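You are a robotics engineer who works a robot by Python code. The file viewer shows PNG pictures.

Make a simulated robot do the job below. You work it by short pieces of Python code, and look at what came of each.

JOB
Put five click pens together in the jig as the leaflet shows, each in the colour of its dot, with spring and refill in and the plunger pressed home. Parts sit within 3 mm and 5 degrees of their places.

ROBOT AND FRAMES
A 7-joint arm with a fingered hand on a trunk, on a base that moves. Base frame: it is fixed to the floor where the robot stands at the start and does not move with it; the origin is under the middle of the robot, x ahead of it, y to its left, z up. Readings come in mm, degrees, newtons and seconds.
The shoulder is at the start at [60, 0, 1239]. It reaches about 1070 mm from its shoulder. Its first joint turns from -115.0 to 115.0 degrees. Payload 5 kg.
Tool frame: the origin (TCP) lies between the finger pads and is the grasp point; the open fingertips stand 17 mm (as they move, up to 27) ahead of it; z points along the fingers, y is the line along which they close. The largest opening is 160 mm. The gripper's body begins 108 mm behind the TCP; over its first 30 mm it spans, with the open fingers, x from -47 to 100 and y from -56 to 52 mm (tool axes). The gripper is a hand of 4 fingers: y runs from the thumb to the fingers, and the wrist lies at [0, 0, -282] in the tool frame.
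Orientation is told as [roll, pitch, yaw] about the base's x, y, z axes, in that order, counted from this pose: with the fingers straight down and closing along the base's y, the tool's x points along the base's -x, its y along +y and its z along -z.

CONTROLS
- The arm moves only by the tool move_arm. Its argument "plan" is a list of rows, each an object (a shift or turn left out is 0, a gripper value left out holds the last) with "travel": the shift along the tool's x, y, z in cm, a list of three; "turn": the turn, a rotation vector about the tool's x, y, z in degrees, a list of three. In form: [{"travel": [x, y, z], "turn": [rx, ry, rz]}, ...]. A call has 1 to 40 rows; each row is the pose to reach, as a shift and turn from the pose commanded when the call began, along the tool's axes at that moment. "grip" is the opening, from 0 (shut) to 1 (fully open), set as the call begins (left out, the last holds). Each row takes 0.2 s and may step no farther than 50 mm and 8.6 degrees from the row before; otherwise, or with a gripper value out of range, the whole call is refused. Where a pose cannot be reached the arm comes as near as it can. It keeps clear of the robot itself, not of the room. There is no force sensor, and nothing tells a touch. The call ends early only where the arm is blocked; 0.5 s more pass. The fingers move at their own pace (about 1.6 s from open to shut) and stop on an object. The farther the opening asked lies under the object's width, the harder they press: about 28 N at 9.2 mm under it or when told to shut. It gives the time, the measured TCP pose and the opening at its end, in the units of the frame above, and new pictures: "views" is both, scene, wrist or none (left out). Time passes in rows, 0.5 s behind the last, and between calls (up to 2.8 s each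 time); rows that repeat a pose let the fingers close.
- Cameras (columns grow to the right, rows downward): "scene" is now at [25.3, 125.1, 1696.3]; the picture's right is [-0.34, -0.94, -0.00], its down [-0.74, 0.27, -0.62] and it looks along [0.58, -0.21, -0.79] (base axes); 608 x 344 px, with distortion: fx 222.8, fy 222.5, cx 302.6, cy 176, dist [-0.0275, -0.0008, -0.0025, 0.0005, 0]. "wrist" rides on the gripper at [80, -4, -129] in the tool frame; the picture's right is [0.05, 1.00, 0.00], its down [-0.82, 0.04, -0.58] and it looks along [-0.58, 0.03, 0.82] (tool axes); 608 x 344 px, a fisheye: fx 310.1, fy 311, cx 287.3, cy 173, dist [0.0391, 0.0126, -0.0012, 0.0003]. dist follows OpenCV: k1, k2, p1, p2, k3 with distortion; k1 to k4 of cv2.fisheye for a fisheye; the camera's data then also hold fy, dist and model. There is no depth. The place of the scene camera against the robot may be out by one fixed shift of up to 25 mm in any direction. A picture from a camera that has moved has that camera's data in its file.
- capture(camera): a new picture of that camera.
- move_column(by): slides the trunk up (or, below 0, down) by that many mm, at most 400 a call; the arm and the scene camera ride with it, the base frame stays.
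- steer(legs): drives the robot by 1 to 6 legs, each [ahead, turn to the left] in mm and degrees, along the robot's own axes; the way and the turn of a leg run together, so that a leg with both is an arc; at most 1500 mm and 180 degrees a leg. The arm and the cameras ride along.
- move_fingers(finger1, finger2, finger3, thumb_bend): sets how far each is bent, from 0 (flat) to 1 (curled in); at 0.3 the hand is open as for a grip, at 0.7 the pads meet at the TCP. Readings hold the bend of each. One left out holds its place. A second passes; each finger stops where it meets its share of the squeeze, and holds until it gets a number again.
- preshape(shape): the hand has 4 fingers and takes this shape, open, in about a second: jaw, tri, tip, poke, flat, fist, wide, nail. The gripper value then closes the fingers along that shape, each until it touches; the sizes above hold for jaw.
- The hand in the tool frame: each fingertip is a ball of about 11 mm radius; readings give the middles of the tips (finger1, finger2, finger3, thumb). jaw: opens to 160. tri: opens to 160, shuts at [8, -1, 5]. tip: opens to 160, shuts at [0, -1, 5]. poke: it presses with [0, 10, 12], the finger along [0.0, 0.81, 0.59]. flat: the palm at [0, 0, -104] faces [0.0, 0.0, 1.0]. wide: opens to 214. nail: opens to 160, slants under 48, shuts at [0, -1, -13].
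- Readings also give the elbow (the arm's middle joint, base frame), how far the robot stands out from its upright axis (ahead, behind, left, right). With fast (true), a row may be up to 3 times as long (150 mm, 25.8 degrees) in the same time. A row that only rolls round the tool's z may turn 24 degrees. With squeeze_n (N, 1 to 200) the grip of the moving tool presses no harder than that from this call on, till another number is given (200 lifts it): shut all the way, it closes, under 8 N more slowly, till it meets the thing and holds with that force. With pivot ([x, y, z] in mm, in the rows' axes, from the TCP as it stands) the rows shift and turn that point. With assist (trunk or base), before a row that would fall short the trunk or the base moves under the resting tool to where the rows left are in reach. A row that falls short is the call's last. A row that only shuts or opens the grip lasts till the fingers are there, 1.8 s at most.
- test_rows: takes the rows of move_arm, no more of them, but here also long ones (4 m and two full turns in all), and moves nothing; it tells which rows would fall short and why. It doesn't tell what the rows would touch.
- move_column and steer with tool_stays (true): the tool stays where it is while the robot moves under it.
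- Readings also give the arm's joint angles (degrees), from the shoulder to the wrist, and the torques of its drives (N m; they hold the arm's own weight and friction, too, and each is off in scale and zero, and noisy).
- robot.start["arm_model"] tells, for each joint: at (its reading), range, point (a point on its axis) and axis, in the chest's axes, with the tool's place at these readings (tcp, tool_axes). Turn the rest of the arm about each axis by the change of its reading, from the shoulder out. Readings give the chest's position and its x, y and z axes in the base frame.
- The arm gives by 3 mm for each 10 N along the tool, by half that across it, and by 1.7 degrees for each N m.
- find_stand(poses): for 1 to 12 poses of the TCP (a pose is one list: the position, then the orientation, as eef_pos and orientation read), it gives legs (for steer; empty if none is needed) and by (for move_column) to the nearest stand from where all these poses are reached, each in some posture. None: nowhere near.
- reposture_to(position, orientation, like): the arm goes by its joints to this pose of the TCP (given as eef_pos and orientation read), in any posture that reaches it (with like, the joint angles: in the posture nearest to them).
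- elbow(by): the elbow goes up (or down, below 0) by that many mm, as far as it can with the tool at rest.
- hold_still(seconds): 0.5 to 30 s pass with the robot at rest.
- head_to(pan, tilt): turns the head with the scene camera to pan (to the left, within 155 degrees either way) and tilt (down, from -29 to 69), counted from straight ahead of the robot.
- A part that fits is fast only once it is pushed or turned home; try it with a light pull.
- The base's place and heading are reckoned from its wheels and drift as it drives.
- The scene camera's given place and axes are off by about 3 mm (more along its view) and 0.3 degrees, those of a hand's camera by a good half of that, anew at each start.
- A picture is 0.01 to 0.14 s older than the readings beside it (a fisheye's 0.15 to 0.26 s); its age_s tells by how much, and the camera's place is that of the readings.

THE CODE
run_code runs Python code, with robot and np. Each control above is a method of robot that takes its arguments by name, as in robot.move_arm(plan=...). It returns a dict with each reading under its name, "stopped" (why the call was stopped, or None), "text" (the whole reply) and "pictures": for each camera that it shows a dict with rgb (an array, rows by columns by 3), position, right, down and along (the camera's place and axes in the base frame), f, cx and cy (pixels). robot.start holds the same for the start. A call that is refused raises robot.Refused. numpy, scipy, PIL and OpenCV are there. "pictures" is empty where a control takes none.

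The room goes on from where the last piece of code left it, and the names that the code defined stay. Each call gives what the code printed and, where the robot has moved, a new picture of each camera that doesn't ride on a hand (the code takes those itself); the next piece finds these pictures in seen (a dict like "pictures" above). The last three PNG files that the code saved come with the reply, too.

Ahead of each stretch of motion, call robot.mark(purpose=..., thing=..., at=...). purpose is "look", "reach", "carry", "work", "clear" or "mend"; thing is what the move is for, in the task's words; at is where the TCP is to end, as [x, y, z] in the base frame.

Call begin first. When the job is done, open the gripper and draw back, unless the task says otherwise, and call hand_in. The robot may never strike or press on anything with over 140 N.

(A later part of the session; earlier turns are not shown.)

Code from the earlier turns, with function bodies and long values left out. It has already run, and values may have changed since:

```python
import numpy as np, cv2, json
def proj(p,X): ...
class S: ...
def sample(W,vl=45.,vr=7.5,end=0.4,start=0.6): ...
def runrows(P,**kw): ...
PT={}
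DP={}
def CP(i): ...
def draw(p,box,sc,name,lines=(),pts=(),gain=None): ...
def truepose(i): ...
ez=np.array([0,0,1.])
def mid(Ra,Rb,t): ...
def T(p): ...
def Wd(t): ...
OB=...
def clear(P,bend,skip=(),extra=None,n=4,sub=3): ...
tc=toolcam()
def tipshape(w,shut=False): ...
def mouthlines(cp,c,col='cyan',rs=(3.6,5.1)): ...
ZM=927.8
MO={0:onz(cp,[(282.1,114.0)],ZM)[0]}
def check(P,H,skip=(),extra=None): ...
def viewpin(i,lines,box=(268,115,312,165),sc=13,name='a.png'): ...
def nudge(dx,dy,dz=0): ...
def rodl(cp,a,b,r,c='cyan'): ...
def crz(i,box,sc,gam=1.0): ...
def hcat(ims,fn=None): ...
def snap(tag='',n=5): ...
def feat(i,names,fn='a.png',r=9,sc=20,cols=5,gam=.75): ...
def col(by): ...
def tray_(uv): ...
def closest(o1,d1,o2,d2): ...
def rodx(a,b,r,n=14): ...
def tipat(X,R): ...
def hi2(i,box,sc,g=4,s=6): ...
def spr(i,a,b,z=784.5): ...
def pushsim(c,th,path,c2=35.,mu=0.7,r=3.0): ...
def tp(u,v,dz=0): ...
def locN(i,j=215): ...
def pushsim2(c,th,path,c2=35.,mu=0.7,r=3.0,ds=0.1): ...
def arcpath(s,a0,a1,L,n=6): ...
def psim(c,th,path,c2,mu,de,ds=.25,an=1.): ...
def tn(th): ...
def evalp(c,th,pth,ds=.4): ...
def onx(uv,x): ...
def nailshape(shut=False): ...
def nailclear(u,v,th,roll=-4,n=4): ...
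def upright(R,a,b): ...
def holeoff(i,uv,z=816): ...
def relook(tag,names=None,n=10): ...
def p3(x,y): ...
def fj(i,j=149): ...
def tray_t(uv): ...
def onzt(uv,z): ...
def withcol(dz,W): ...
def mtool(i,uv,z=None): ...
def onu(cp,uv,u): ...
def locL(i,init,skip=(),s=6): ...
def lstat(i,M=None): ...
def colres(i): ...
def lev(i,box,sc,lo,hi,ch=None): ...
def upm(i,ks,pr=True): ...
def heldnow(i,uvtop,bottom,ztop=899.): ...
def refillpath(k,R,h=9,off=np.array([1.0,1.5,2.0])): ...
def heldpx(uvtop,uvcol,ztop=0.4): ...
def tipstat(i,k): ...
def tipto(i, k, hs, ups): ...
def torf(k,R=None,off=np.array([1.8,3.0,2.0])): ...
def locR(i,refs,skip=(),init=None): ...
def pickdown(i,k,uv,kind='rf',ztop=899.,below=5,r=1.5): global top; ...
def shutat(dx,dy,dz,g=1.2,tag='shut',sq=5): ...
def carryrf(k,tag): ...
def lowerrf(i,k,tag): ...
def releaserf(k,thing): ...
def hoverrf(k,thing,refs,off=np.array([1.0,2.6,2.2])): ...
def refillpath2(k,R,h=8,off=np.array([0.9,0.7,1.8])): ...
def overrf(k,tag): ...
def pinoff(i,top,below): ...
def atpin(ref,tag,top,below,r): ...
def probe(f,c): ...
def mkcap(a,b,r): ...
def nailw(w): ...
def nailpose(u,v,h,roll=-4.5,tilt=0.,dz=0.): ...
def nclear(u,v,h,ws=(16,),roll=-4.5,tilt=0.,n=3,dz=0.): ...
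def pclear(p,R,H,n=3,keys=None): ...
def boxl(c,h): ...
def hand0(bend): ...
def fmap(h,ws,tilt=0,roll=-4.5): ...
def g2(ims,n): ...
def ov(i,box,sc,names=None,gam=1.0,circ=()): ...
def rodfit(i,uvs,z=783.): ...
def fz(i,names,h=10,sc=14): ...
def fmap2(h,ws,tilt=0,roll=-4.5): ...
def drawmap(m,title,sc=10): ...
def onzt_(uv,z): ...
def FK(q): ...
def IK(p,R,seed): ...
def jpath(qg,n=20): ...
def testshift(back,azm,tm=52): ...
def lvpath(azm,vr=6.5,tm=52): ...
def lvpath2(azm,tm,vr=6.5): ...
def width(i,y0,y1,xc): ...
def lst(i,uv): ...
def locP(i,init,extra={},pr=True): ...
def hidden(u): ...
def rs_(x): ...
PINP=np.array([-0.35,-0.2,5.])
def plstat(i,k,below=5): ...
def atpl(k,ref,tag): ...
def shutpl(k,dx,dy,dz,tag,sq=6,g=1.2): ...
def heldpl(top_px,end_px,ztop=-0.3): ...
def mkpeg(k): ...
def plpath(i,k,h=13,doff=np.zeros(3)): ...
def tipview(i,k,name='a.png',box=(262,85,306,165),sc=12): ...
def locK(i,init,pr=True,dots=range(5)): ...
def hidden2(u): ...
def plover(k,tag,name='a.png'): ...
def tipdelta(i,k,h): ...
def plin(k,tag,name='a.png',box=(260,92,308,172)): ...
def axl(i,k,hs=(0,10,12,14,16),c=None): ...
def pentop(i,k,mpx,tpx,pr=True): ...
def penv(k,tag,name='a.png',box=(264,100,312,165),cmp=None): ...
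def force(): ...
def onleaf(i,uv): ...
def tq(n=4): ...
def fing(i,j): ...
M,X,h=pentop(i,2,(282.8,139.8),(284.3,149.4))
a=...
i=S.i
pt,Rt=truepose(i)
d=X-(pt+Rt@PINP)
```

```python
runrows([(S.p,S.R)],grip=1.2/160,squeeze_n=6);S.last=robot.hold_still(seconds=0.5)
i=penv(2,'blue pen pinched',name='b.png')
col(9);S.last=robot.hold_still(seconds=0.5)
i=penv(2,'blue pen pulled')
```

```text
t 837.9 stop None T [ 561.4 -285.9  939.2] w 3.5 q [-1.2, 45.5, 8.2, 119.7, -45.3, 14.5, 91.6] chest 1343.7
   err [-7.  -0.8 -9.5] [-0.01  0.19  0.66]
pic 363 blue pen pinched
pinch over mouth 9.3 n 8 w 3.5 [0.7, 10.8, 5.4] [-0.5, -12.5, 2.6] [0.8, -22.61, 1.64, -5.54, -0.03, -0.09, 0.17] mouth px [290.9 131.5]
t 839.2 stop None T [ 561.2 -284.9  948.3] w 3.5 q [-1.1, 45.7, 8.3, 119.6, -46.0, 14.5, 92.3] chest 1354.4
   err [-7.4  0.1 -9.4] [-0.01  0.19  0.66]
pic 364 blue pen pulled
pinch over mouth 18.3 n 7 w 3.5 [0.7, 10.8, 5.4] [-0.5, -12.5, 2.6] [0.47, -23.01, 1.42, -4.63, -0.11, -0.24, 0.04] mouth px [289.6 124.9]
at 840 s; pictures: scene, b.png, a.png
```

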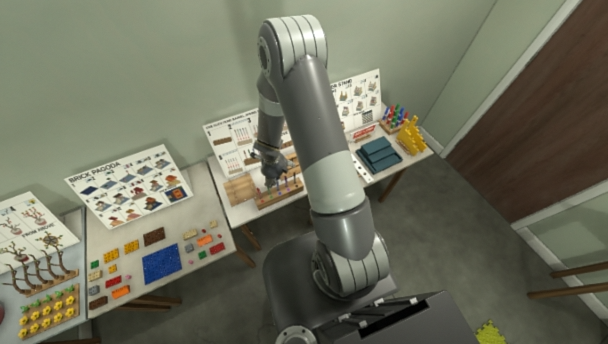

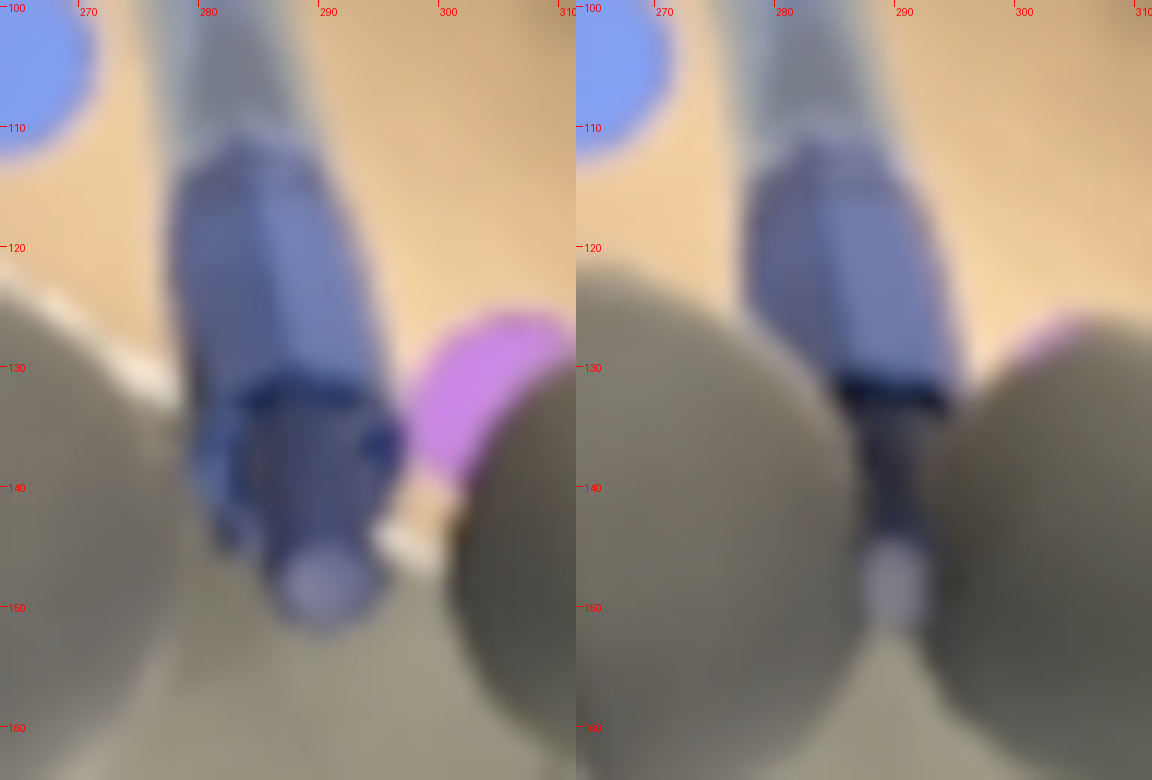

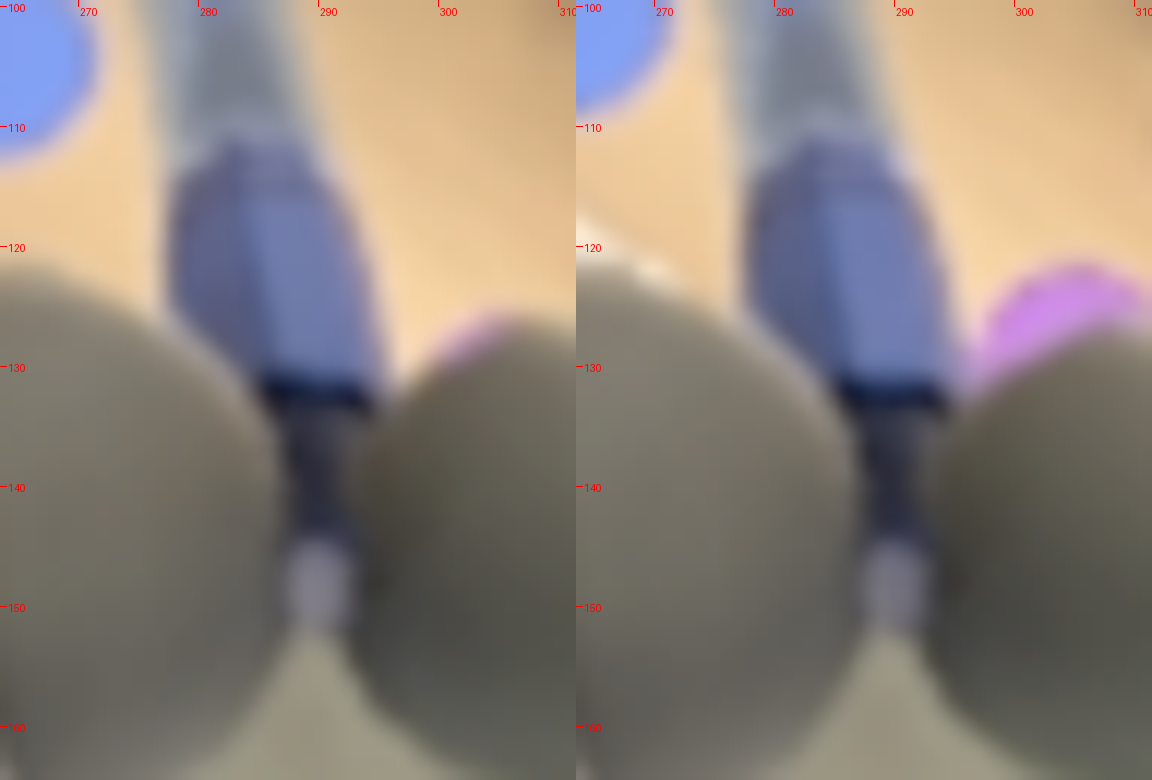

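```python
def hole(k,z): return Wd([568.3,-190.2-46*k,z])
print([T(PT['h%d'%k]).round(1) for k in range(5)],[T(PT['H%d'%k]).round(1) for k in range(5)])
pt,Rt=truepose(364);cur=pt+Rt@np.array([0.0,-0.3,5.]);d=hole(2,ZM+9.0)-cur;print(d)
robot.mark(purpose='carry',thing='blue pen',at=[float(x) for x in hole(2,ZM+14)])
runrows([(S.p+d*[.6,.6,.1],S.R),(S.p+d*[1,1,.45],S.R),(S.p+d*[1,1,.85],S.R),(S.p+d,S.R)]);S.last=robot.hold_still(seconds=0.5)
i=penv(2,'blue pen set',cmp=[363],box=(255,70,312,165));pt,Rt=truepose(i);print(T(pt+Rt@np.array([0.0,-0.3,5.])).round(1))
```

```text
[array([ 568.5, -190.2,  837.1]), array([ 568.3, -236.2,  837. ]), array([ 568.4, -282.4,  837. ]), array([ 568.6, -328.4,  837. ]), array([ 568.2, -374.2,  837. ])] [array([ 568.5, -190.2,  837.1]), array([ 568.3, -236.2,  837.2]), array([ 568.2, -282.3,  837.1]), array([ 568.2, -328.5,  837.1]), array([ 568.3, -374.3,  837.1])]
[ 4.6   2.71 -9.34]
t 840.8 stop None T [ 566.7 -282.7  939.4] w 3.5 q [-1.8, 47.3, 7.7, 118.2, -45.9, 14.1, 92.5] chest 1354.3
   err [-6.9  0.5 -9. ] [-0.01  0.19  0.66]
pic 365 blue pen set
pinch over mouth 8.6 n 8 w 3.5 [0.7, 10.8, 5.4] [-0.5, -12.5, 2.6] [0.53, -22.74, 1.5, -5.07, -0.11, -0.13, 0.15] mouth px [287.5 140.8]
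[ 568.6 -282.7  936.4]
at 841 s; pictures: scene, a.png
```

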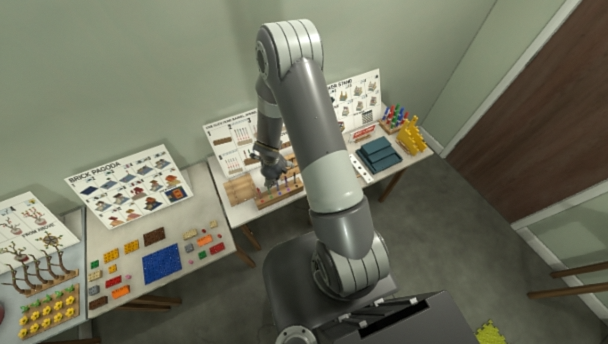

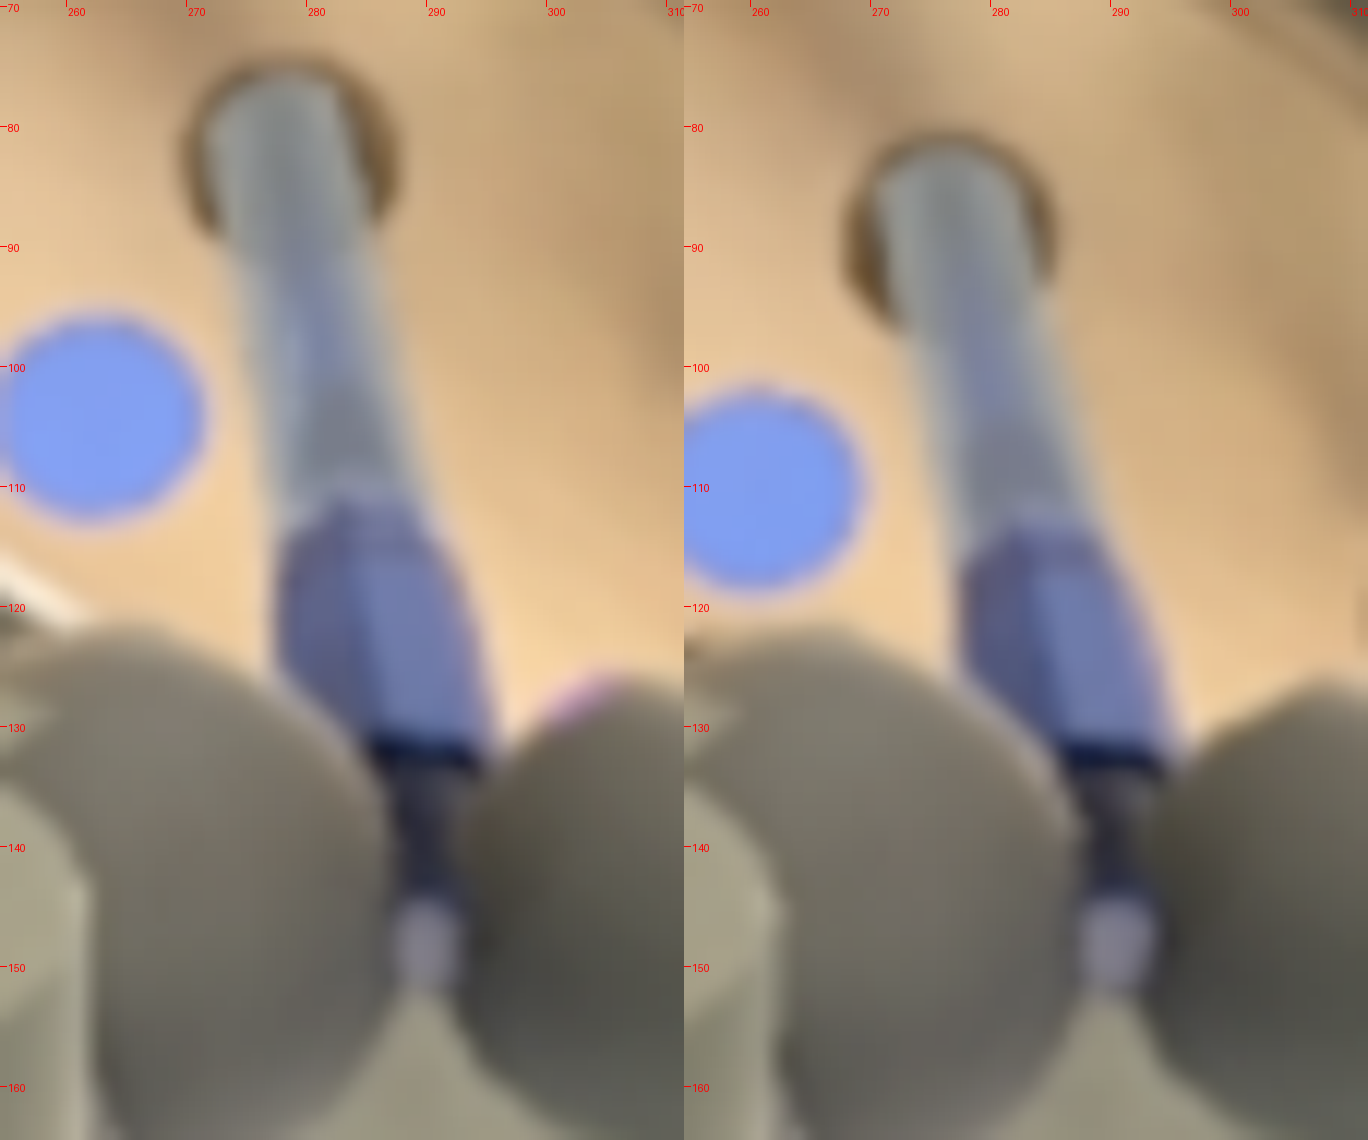

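```python
robot.mark(purpose='clear',thing='blue pen',at=[float(x) for x in S.p+ez*25])
runrows([(S.p,S.R)],grip=14/160,squeeze_n=30);S.last=robot.hold_still(seconds=0.5)
snap('blue pen released',25);i=S.i;locK(i,DP[i-1])
viewpin(i,mouthlines(CP(i),hole(2,ZM),rs=(4.6,))+mouthlines(CP(i),hole(2,ZM+11.5),col='magenta',rs=(2.4,)),box=(262,100,312,165),sc=14)
```

```text
t 842.6 stop None T [ 566.7 -282.8  939.2] w 15.0 q [-1.8, 47.3, 7.7, 118.3, -45.9, 14.0, 92.6] chest 1354.3
   err [-6.9  0.4 -9.2] [-0.01  0.19  0.66]
pic 366 blue pen released
loc 366 [ 1.89  1.4   1.64 -0.05 -0.05  0.04] sd [0.36 0.3  0.46] res {'rscrewL': [0.4, -0.1], 'rf1b': [-0.3, -0.0], 'rf2b': [-0.2, -0.1], 'rf3b': [0.2, 0.3], 'rf4b': [0.2, -0.1], 'd0': [0.0, 0.0], 'd2': [-0.1, 0.0]}
at 843 s; pictures: scene, a.png
```

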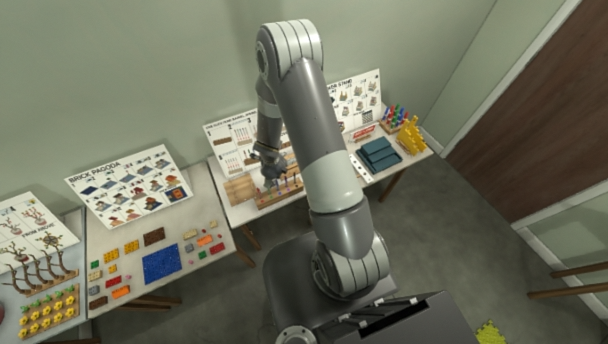

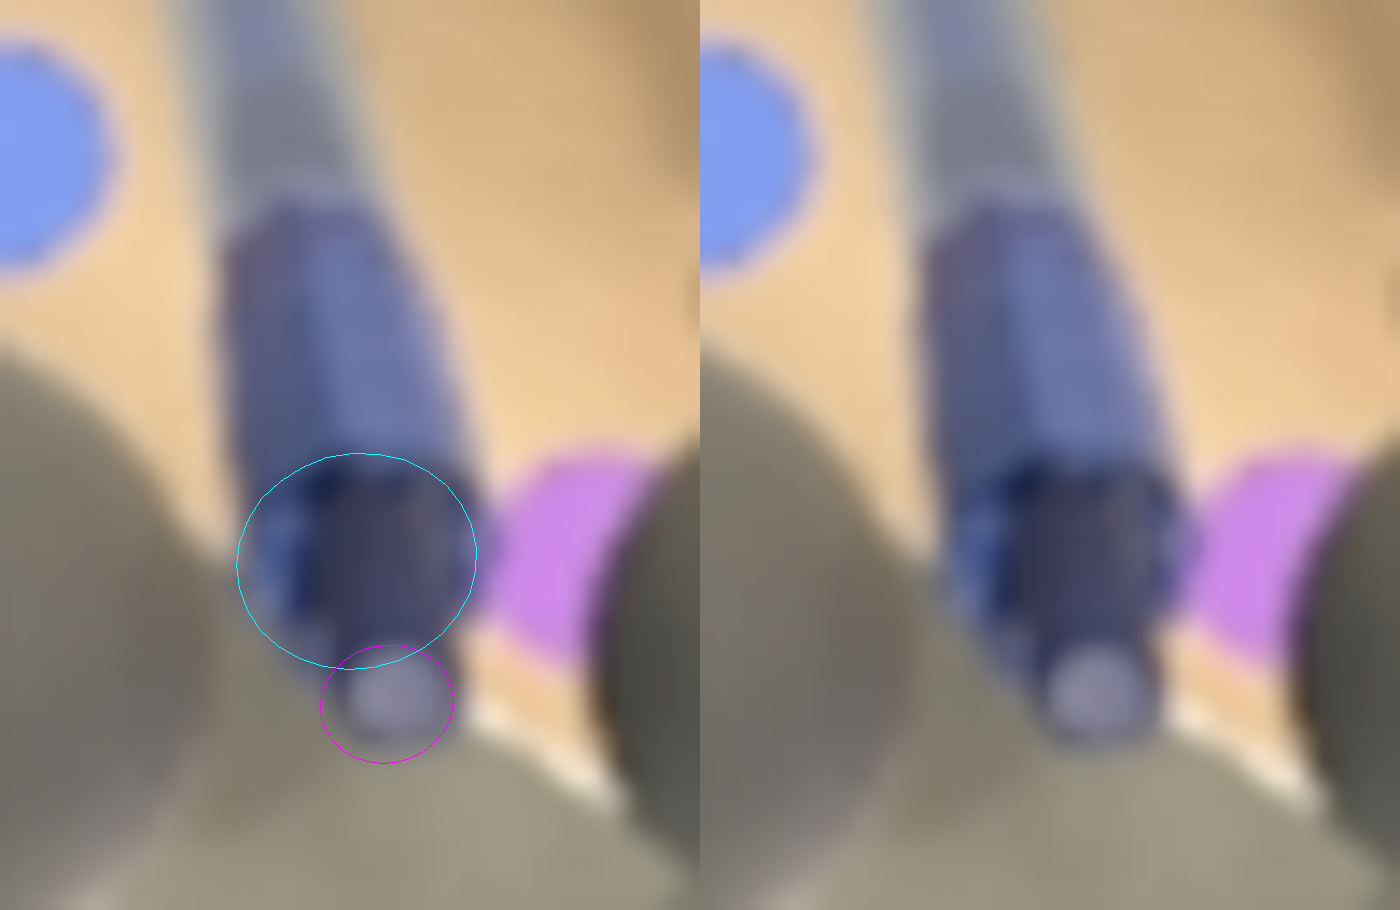

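```python
def mkpen(k):
    c=np.array([568.3,-190.2-46*k]);return lambda X:np.hypot(np.maximum(np.hypot(X[:,0]-c[0],X[:,1]-c[1])-3.,0),np.maximum(X[:,2]-939.6,0))
OB['pen2']=mkpen(2);MO[2]=hole(2,ZM);PT['m2']=MO[2].copy()
RC=S.pics[335]['cmd'][1].copy()   # commanded pose that held the blue plunger at the rack
OFFR=truepose(333)[0]-S.pics[333]['cmd'][0];OFFR2=truepose(335)[0]-S.pics[335]['cmd'][0];print(OFFR,OFFR2,truepose(366)[0]-S.p)
def topl(k,off,h=18):
    Rt=truepose(335)[1];ph=PT['pl%dt'%k]-5*ez-Rt@PINP+h*ez-off;a=T(S.p);b=T(ph)
    f=lambda s,z:Wd([a[0]+(b[0]-a[0])*s,a[1]+(b[1]-a[1])*s,z])
    return [(f(0,a[2]+14),S.R),(f(.1,a[2]+28),mid(S.R,RC,.2)),(f(.5,a[2]+22),mid(S.R,RC,.7)),(f(.92,b[2]+25),RC),(ph,RC)]
S.off=truepose(366)[0]-S.p
P=sample(topl(1,np.array([-3.2,3.6,-3.5])),vl=30,start=0.4,end=0.3)
check(P,tipshape(14));clear(P[2:],tipshape(14),skip=['pen2','bar2'])
```

```text
[-3.53  4.08 -2.27] [-3.82  3.57 -1.64] [-5.27  0.86 -7.07]
q range [ -0.  45.   9.  87. -46.  16.  66.] [ 15.  67.  18. 119. -45.  30.  91.] max step [4.7 3.9 3.5 4.6 0.3 3.8 5. ]
10 rows; nearest: [(4.3, 'pen2', 'thtip', 0), (7.8, 'pl1', 'f2tip', 9), (8.1, 'bar2', 'thtip', 0), (11.3, 'pl2', 'f2tip', 9)]
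every row is in reach
8 rows; nearest: [(7.8, 'pl1', 'f2tip', 7), (11.3, 'pl2', 'f2tip', 7), (22.2, 'bar3', 'f2tip', 0), (27.1, 'bar1', 'thtip', 0)]
at 843 s; pictures: scene
```

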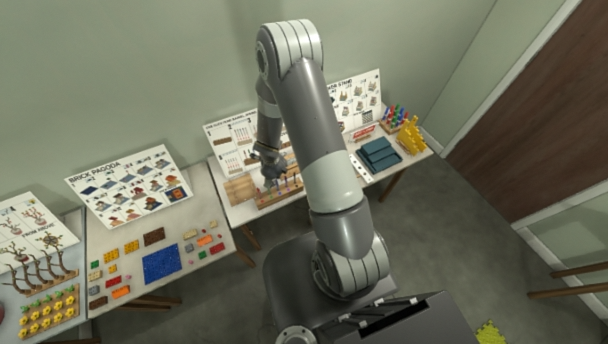

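```python
def hoverpl(k,thing,off):
    P=sample(topl(k,off),vl=28,start=0.35,end=0.3)
    check(P,tipshape(14));print([T(p).round(0).tolist() for p,R in P[:3]])
    robot.mark(purpose='reach',thing=thing,at=[float(x) for x in PT['pl%dt'%k]-5*ez])
    runrows(P);S.last=robot.hold_still(seconds=0.5)
    snap('hover pl%d'%k,20);i=S.i
    locP(i,[2.5,0.8,3.2,0,0.1,0.15]);plstat(i,k);top=PT['pl%dt'%k]
    viewpin(i,rodl(CP(i),top,top-5*ez,2.4),box=(268,95,312,160),sc=14)
    feat(i,['rf%db'%j for j in range(5)]+['jscrewR','rscrewL','rscrewR'],'b.png',r=8,sc=12,cols=8);return i
i=hoverpl(1,'red plunger',np.array([-3.6,3.7,-6.5]))
```

```text
q range [ -0.  45.   9.  88. -46.  16.  66.] [ 16.  67.  18. 119. -45.  30.  91.] max step [4.5 3.8 3.5 4.5 0.3 3.8 4.8]
10 rows; nearest: [(4.3, 'pen2', 'thtip', 0), (7.8, 'bar2', 'thtip', 0), (9.8, 'pl1', 'thtip', 9), (12.9, 'pl2', 'f2tip', 9)]
every row is in reach
[[573.0, -284.0, 962.0], [587.0, -296.0, 976.0], [608.0, -313.0, 975.0]]
t 845.5 stop None T [ 695.7 -388.2  874.3] w 15.3 q [15.1, 66.4, 17.4, 87.8, -46.0, 29.6, 66.5] chest 1353.4
   err [-6.2  0.2 -8.1] [ 0.01 -0.28  0.9 ]
pic 367 hover pl1
loc 367 [2.23 1.35 1.19 0.04 0.11 0.17] sd [0.17 0.16 0.34] res {'rf0b': [-0.0, -0.0], 'rf1b': [-0.1, 0.0], 'rf2b': [-0.1, -0.1], 'rf3b': [0.2, 0.1], 'rf4b': [0.0, -0.2], 'jscrewR': [0.2, 1.1], 'rscrewL': [0.5, -0.3], 'rscrewR': [-0.8, 0.0]}
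pinch above wanted 18.6 needed shift tool [ 1.4  -1.07  0.01] top px [285.8 134.1]
at 846 s; pictures: scene, a.png, b.png
```

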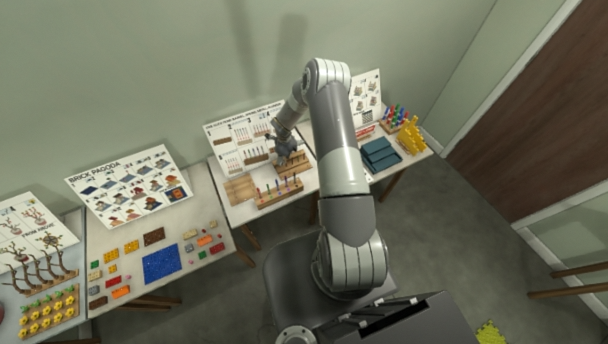

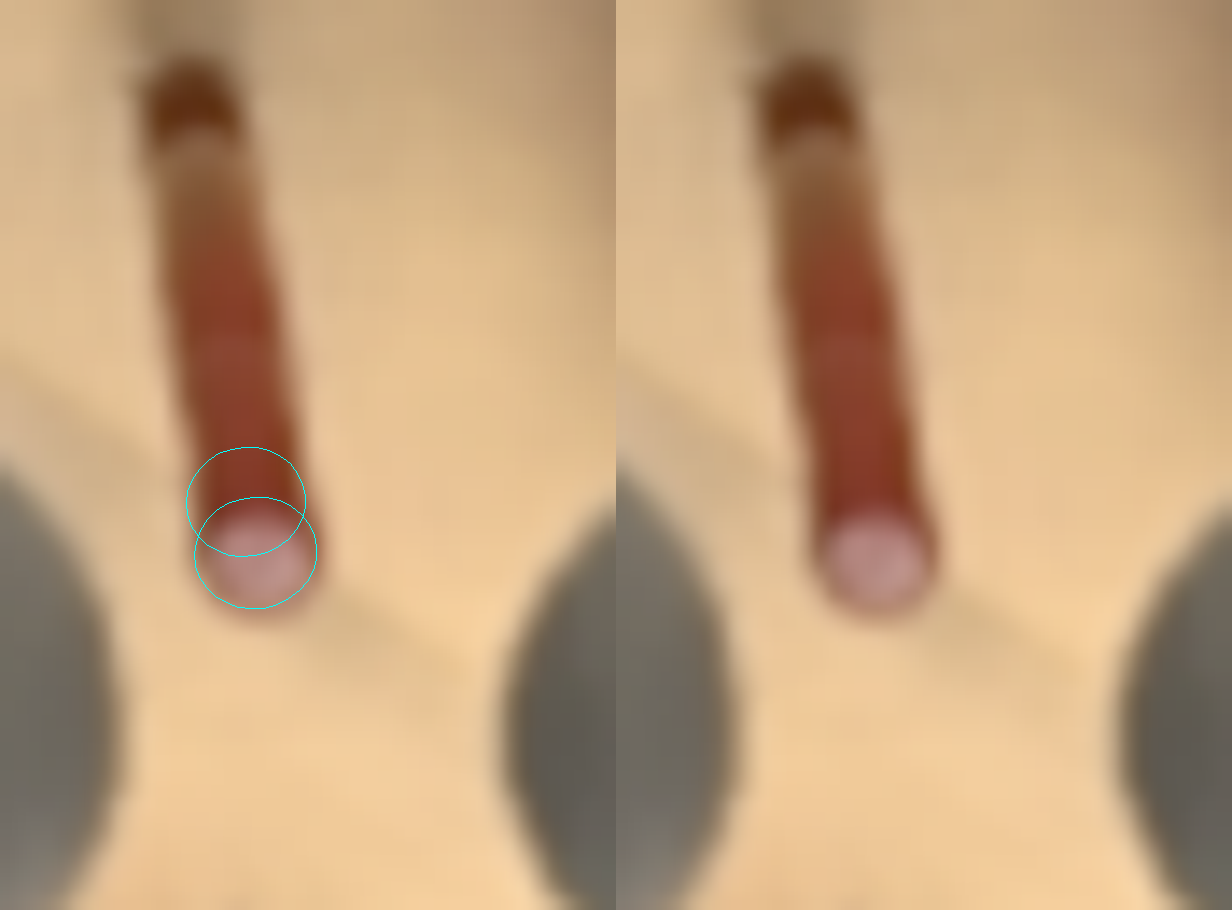

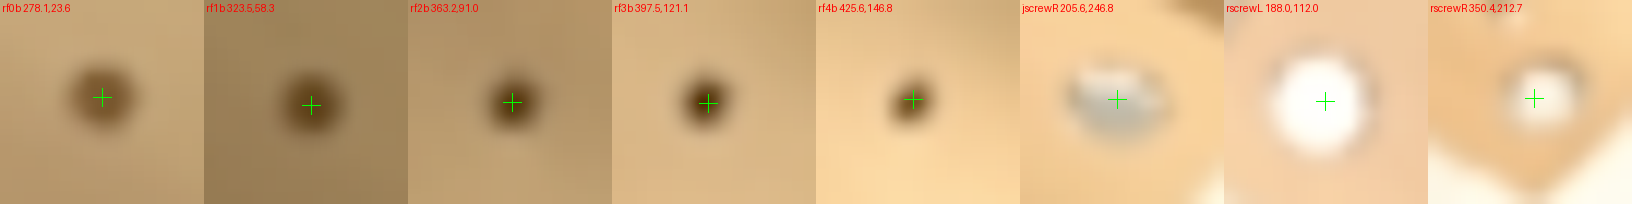

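```python
col(-18);S.last=robot.hold_still(seconds=0.5)
d=atpl(1,367,'at pl1')
```

```text
t 846.8 stop None T [ 696.  -387.6  855.2] w 15.3 q [15.6, 66.8, 18.1, 87.5, -47.6, 29.9, 67.4] chest 1336.6
   err [-6.   0.9 -9.2] [ 0.01 -0.28  0.8 ]
pic 368 at pl1
loc 368 [ 1.83  1.47  2.11 -0.01  0.14  0.06] sd [0.13 0.13 0.29] res {'rf1b': [-0.0, -0.0], 'rf2b': [-0.1, -0.1], 'rf3b': [0.1, 0.2], 'rf4b': [0.0, -0.3], 'jscrewR': [0.0, 0.8], 'rscrewL': [0.5, -0.4], 'rscrewR': [-0.6, 0.3], 'rf0b': [-0.0, 0.0]}
pinch above wanted 0.6 needed shift tool [ 1.11 -0.88  0.01] top px [289.  149.5]
at 847 s; pictures: scene, a.png
```

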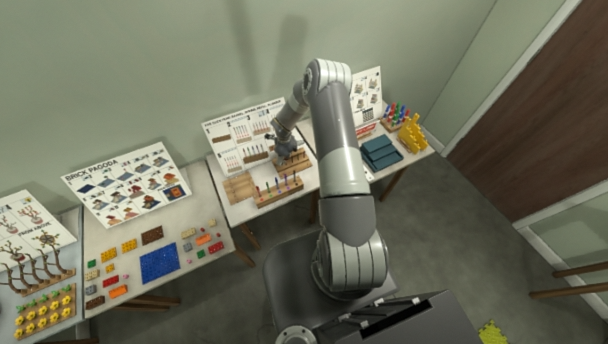

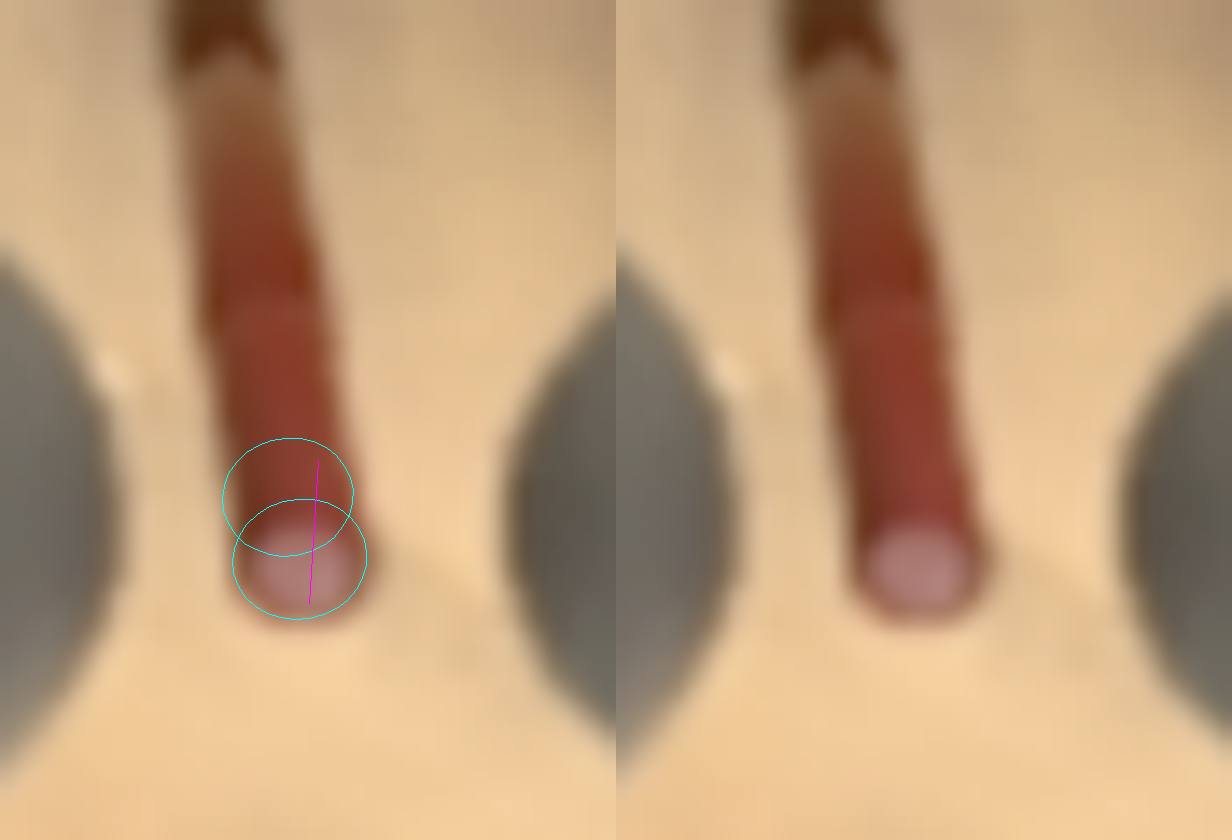

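```python
shutpl(1,0.55,-0.6,-0.4,'pl1 shut')
```

```text
t 849.2 stop None T [ 696.6 -387.6  855.3] w 1.3 q [15.5, 66.8, 18.0, 87.5, -47.6, 29.8, 67.5] chest 1336.7
   err [-5.4  0.2 -8.7] [ 0.02 -0.14  0.91]
pic 369 pl1 shut
loc 369 [ 1.82  1.52  2.09 -0.05  0.19  0.07] sd [0.14 0.13 0.3 ] res {'rf1b': [-0.1, -0.1], 'rf2b': [-0.1, -0.1], 'rf3b': [0.2, 0.1], 'rf4b': [-0.0, -0.3], 'jscrewR': [-0.3, 1.0], 'rscrewL': [0.5, -0.3], 'rscrewR': [-0.1, 0.3], 'rf0b': [0.1, 0.1]}
1.3 [[29.8, 100.5, 1.9], [0.7, 10.7, 7.0], [-30.5, 95.8, 4.2], [-0.9, -13.4, 3.9]]
pinch above wanted 0.2 needed shift tool [ 1.15 -0.65  0.03] top px [289.5 149.8]
at 850 s; pictures: scene, a.png
```

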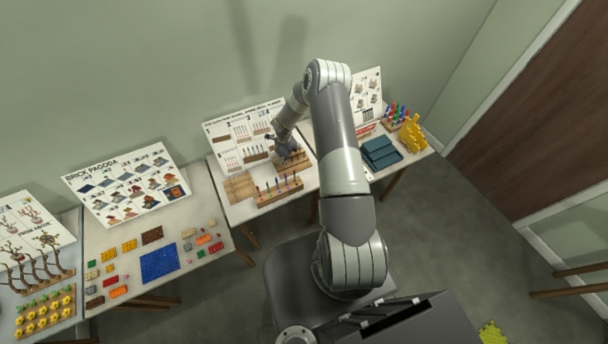

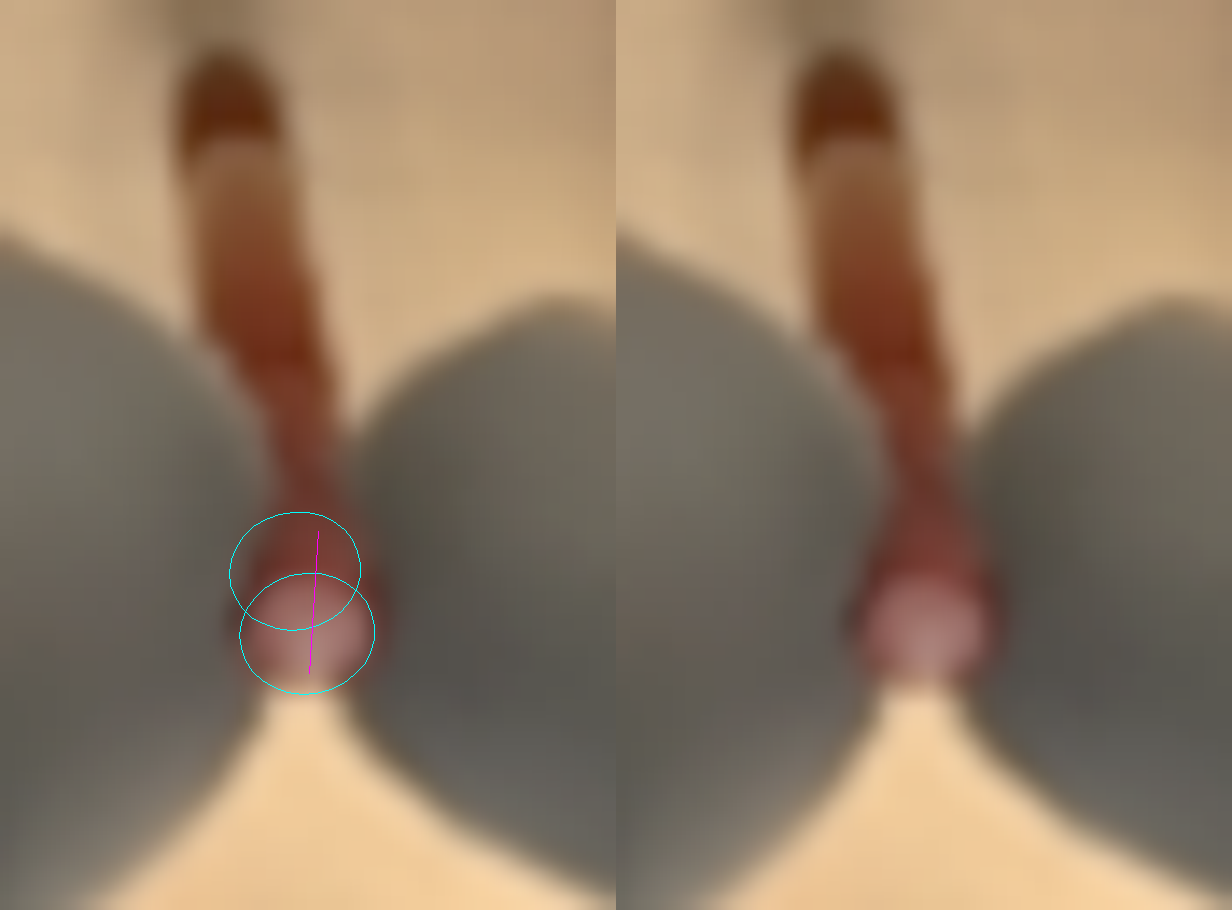

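```python
p=S.p+S.R@np.array([1.1,-0.3,0.])*[1,1,0]
runrows([(S.p,S.R),(p,S.R),(p,S.R)],grip=11/160,squeeze_n=30);S.last=robot.hold_still(seconds=0.5)
d=atpl(1,369,'at pl1 b')
```

```text
t 851.6 stop None T [ 696.7 -385.3  854.9] w 10.1 q [15.3, 66.9, 18.0, 87.3, -47.6, 29.9, 67.6] chest 1336.7
   err [-6.3  1.5 -9.1] [ 0.02 -0.14  0.91]
pic 370 at pl1 b
loc 370 [ 0.82  2.27  2.03 -0.03  0.09  0.04] sd [0.12 0.15 0.31] res {'rf1b': [0.0, -0.0], 'rf2b': [-0.1, -0.1], 'rf3b': [0.2, 0.0], 'rf4b': [0.0, -0.3], 'jscrewR': [-1.3, 0.5], 'rscrewL': [0.8, -0.1], 'rscrewR': [-0.2, 0.0], 'rf0b': [-0.0, 0.2]}
pinch above wanted 0.2 needed shift tool [-0.97  0.45 -0.03] top px [291.4 153.6]
at 852 s; pictures: scene, a.png
```

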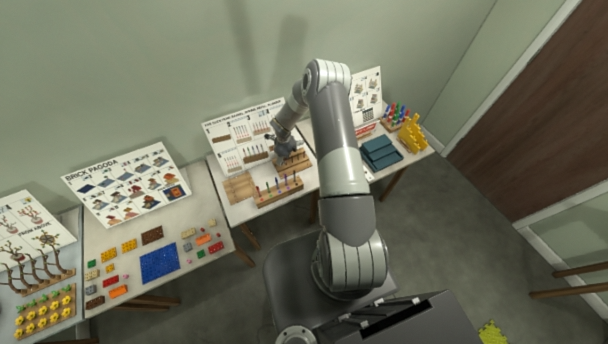

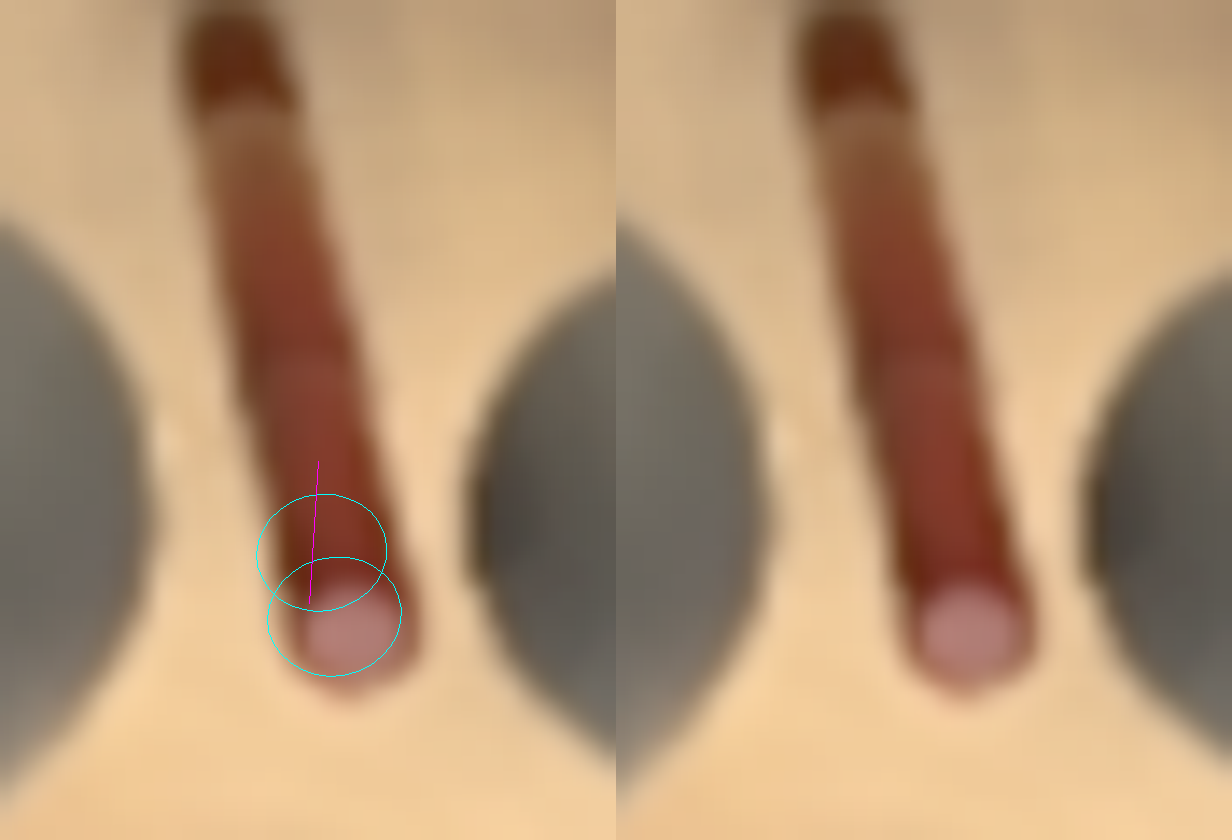

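```python
nudge(-1.0,0.6)
d=atpl(1,370,'at pl1 c')
```

```text
t 852.6 stop None T [ 696.4 -388.7  856.7] w 10.1 q [15.5, 66.8, 18.0, 87.6, -47.5, 29.8, 67.4] chest 1336.7
   err [-5.7 -0.8 -7.3] [ 0.01 -0.28  0.7 ]
pic 371 at pl1 c
loc 371 [ 1.6   1.07  3.39 -0.06  0.1   0.11] sd [0.13 0.14 0.3 ] res {'rf1b': [-0.1, 0.1], 'rf2b': [-0.1, -0.3], 'rf3b': [0.2, 0.2], 'rf4b': [0.1, -0.3], 'jscrewR': [-0.2, 0.6], 'rscrewL': [0.6, -0.3], 'rscrewR': [-0.5, 0.2], 'rf0b': [-0.0, 0.1]}
pinch above wanted 0.8 needed shift tool [ 0.84 -0.47  0.02] top px [289.7 149.8]
at 853 s; pictures: scene, a.png
```

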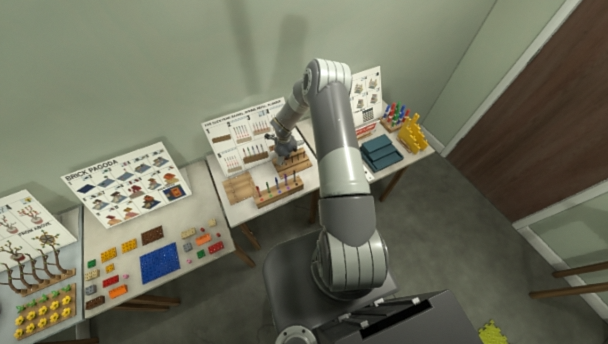

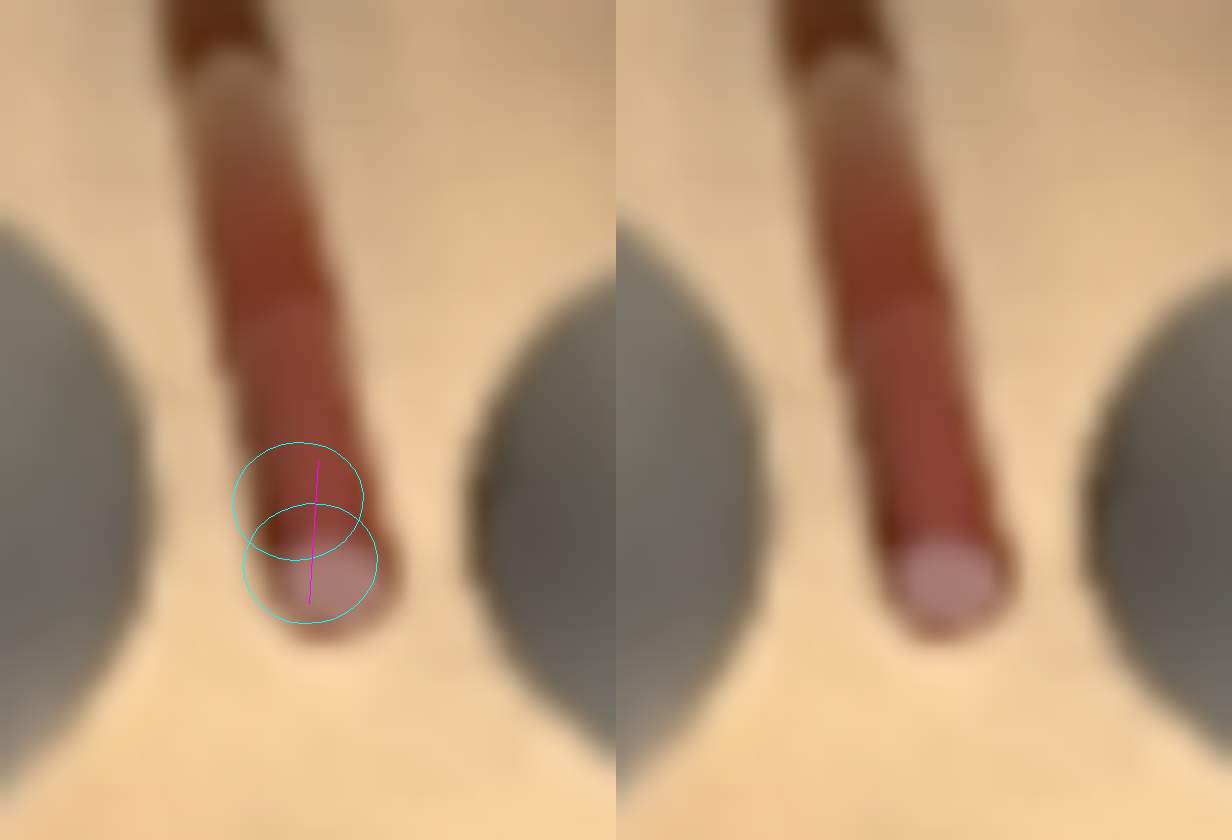

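```python
def shut0(k,tag):
    runrows([(S.p,S.R)],grip=1.2/160,squeeze_n=6);S.last=robot.hold_still(seconds=0.7)
    snap(tag,20);j=S.i;DP[j]=DP[j-1].copy();print(S.last['gripper_width'],S.last['fingertips']);top=PT['pl%dt'%k]
    hcat([crz(m,(268,105,312,170),14,0.7) for m in (335,j-1,j)],'a.png')
shut0(1,'pl1 shut b')
```

```text
t 854.0 stop None T [ 696.4 -388.5  856.6] w 2.2 q [15.5, 66.8, 18.0, 87.6, -47.5, 29.8, 67.4] chest 1336.7
   err [-5.7 -0.6 -7.4] [-0.06 -0.21  0.8 ]
pic 372 pl1 shut b
0.6 [[29.1, 108.7, -2.2], [1.1, 10.9, 6.6], [-30.4, 105.6, 0.1], [-1.0, -12.4, 4.2]]
at 855 s; pictures: scene, a.png
```

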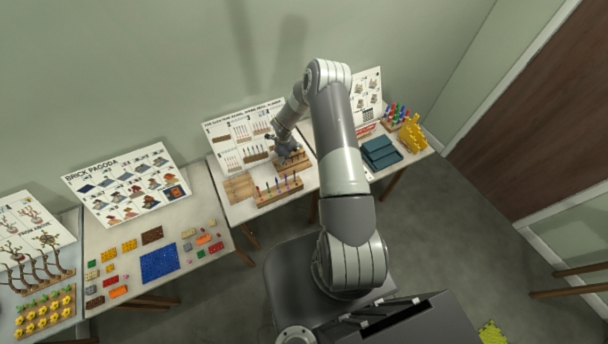

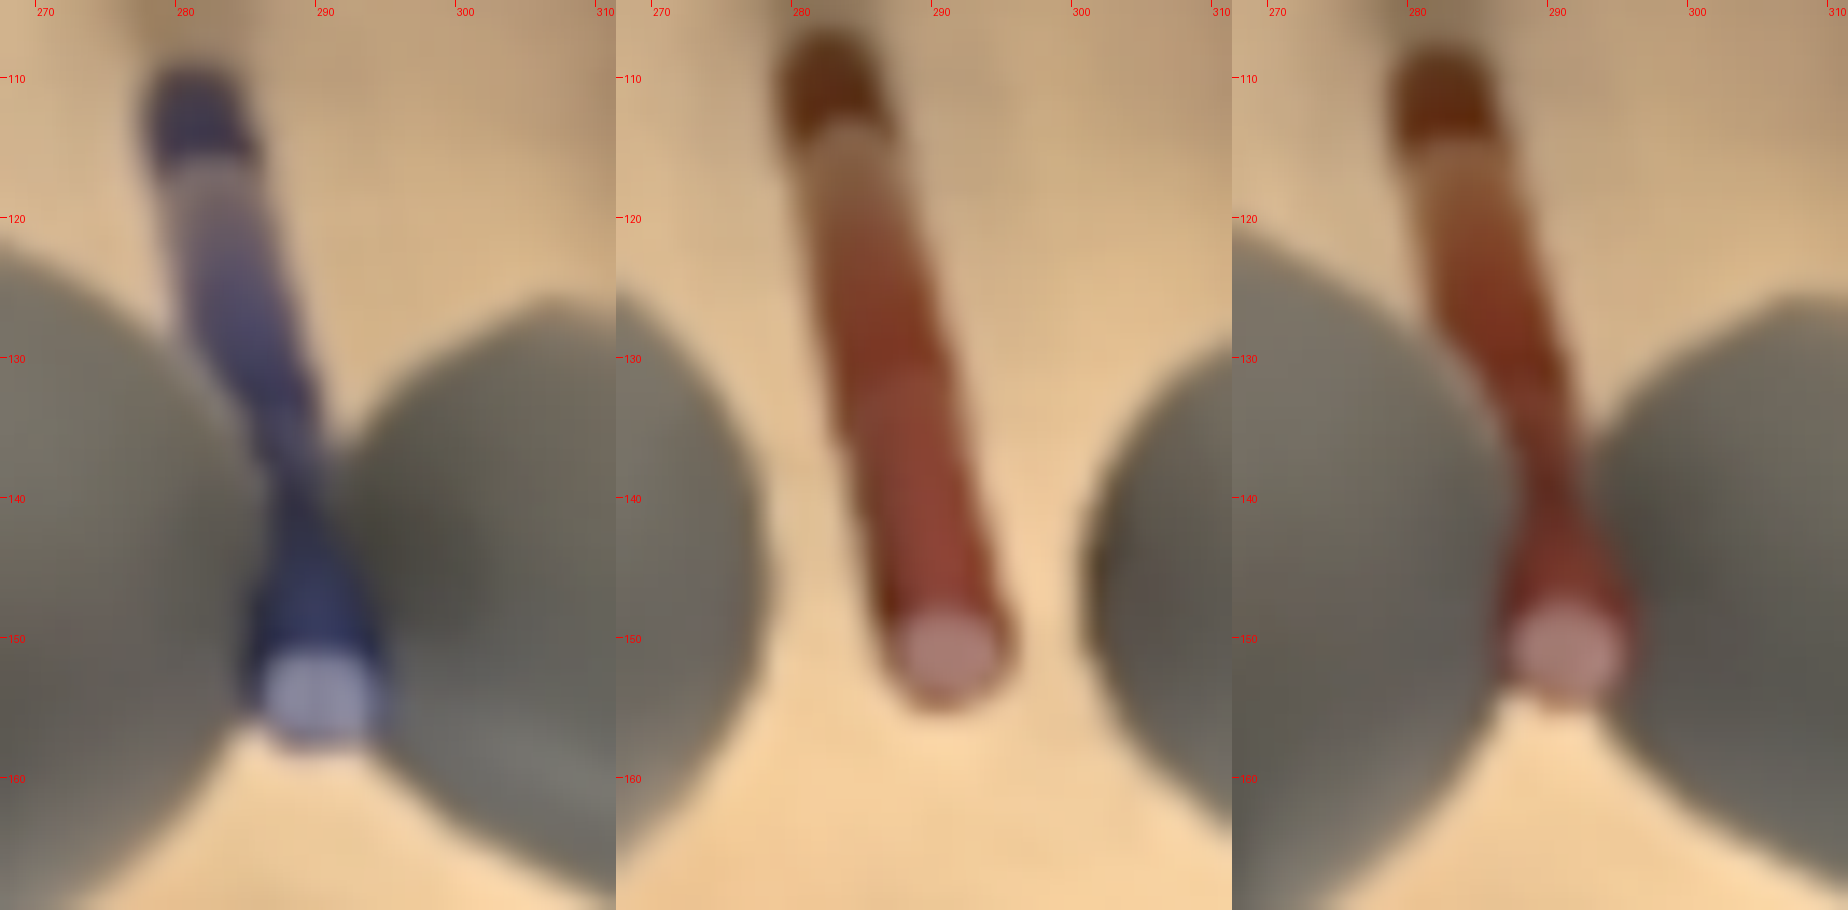

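```python
def liftpl(k,m,thing):
    robot.mark(purpose='carry',thing=thing,at=[float(x) for x in MO[m]+ez*20])
    col(36);S.last=robot.hold_still(seconds=0.5);snap('pl%d lifted'%k,25);j=S.i;locP(j,DP[j-1]);print(S.last['gripper_width'],S.last['fingertips'])
    OB.pop('pl%d'%k,None);OB['ppeg%d'%k]=mkpeg(k)
    hcat([crz(m,(268,95,312,165),14,0.7) for m in (337,j-1,j)],'a.png');return j
j=liftpl(1,0,'red plunger')
```

```text
t 855.8 stop None T [ 696.8 -387.1  890. ] w 0.6 q [15.5, 66.8, 18.0, 87.5, -47.4, 29.8, 67.3] chest 1372.3
   err [ -5.6   0.8 -10. ] [-0.06 -0.21  0.8 ]
pic 373 pl1 lifted
loc 373 [ 0.72  0.57  3.26 -0.01  0.11  0.19] sd [0.22 0.21 0.36] res {'rf0b': [-0.0, -0.0], 'rf1b': [0.1, -0.2], 'rf2b': [-0.3, 0.1], 'rf3b': [-0.0, 0.2], 'rf4b': [0.1, -0.3], 'jscrewR': [0.0, 0.9], 'rscrewL': [0.4, -0.1]}
0.6 [[29.3, 102.1, 2.2], [1.1, 10.9, 6.6], [-29.3, 99.6, 3.5], [-1.0, -12.4, 4.2]]
at 856 s; pictures: scene, a.png
```

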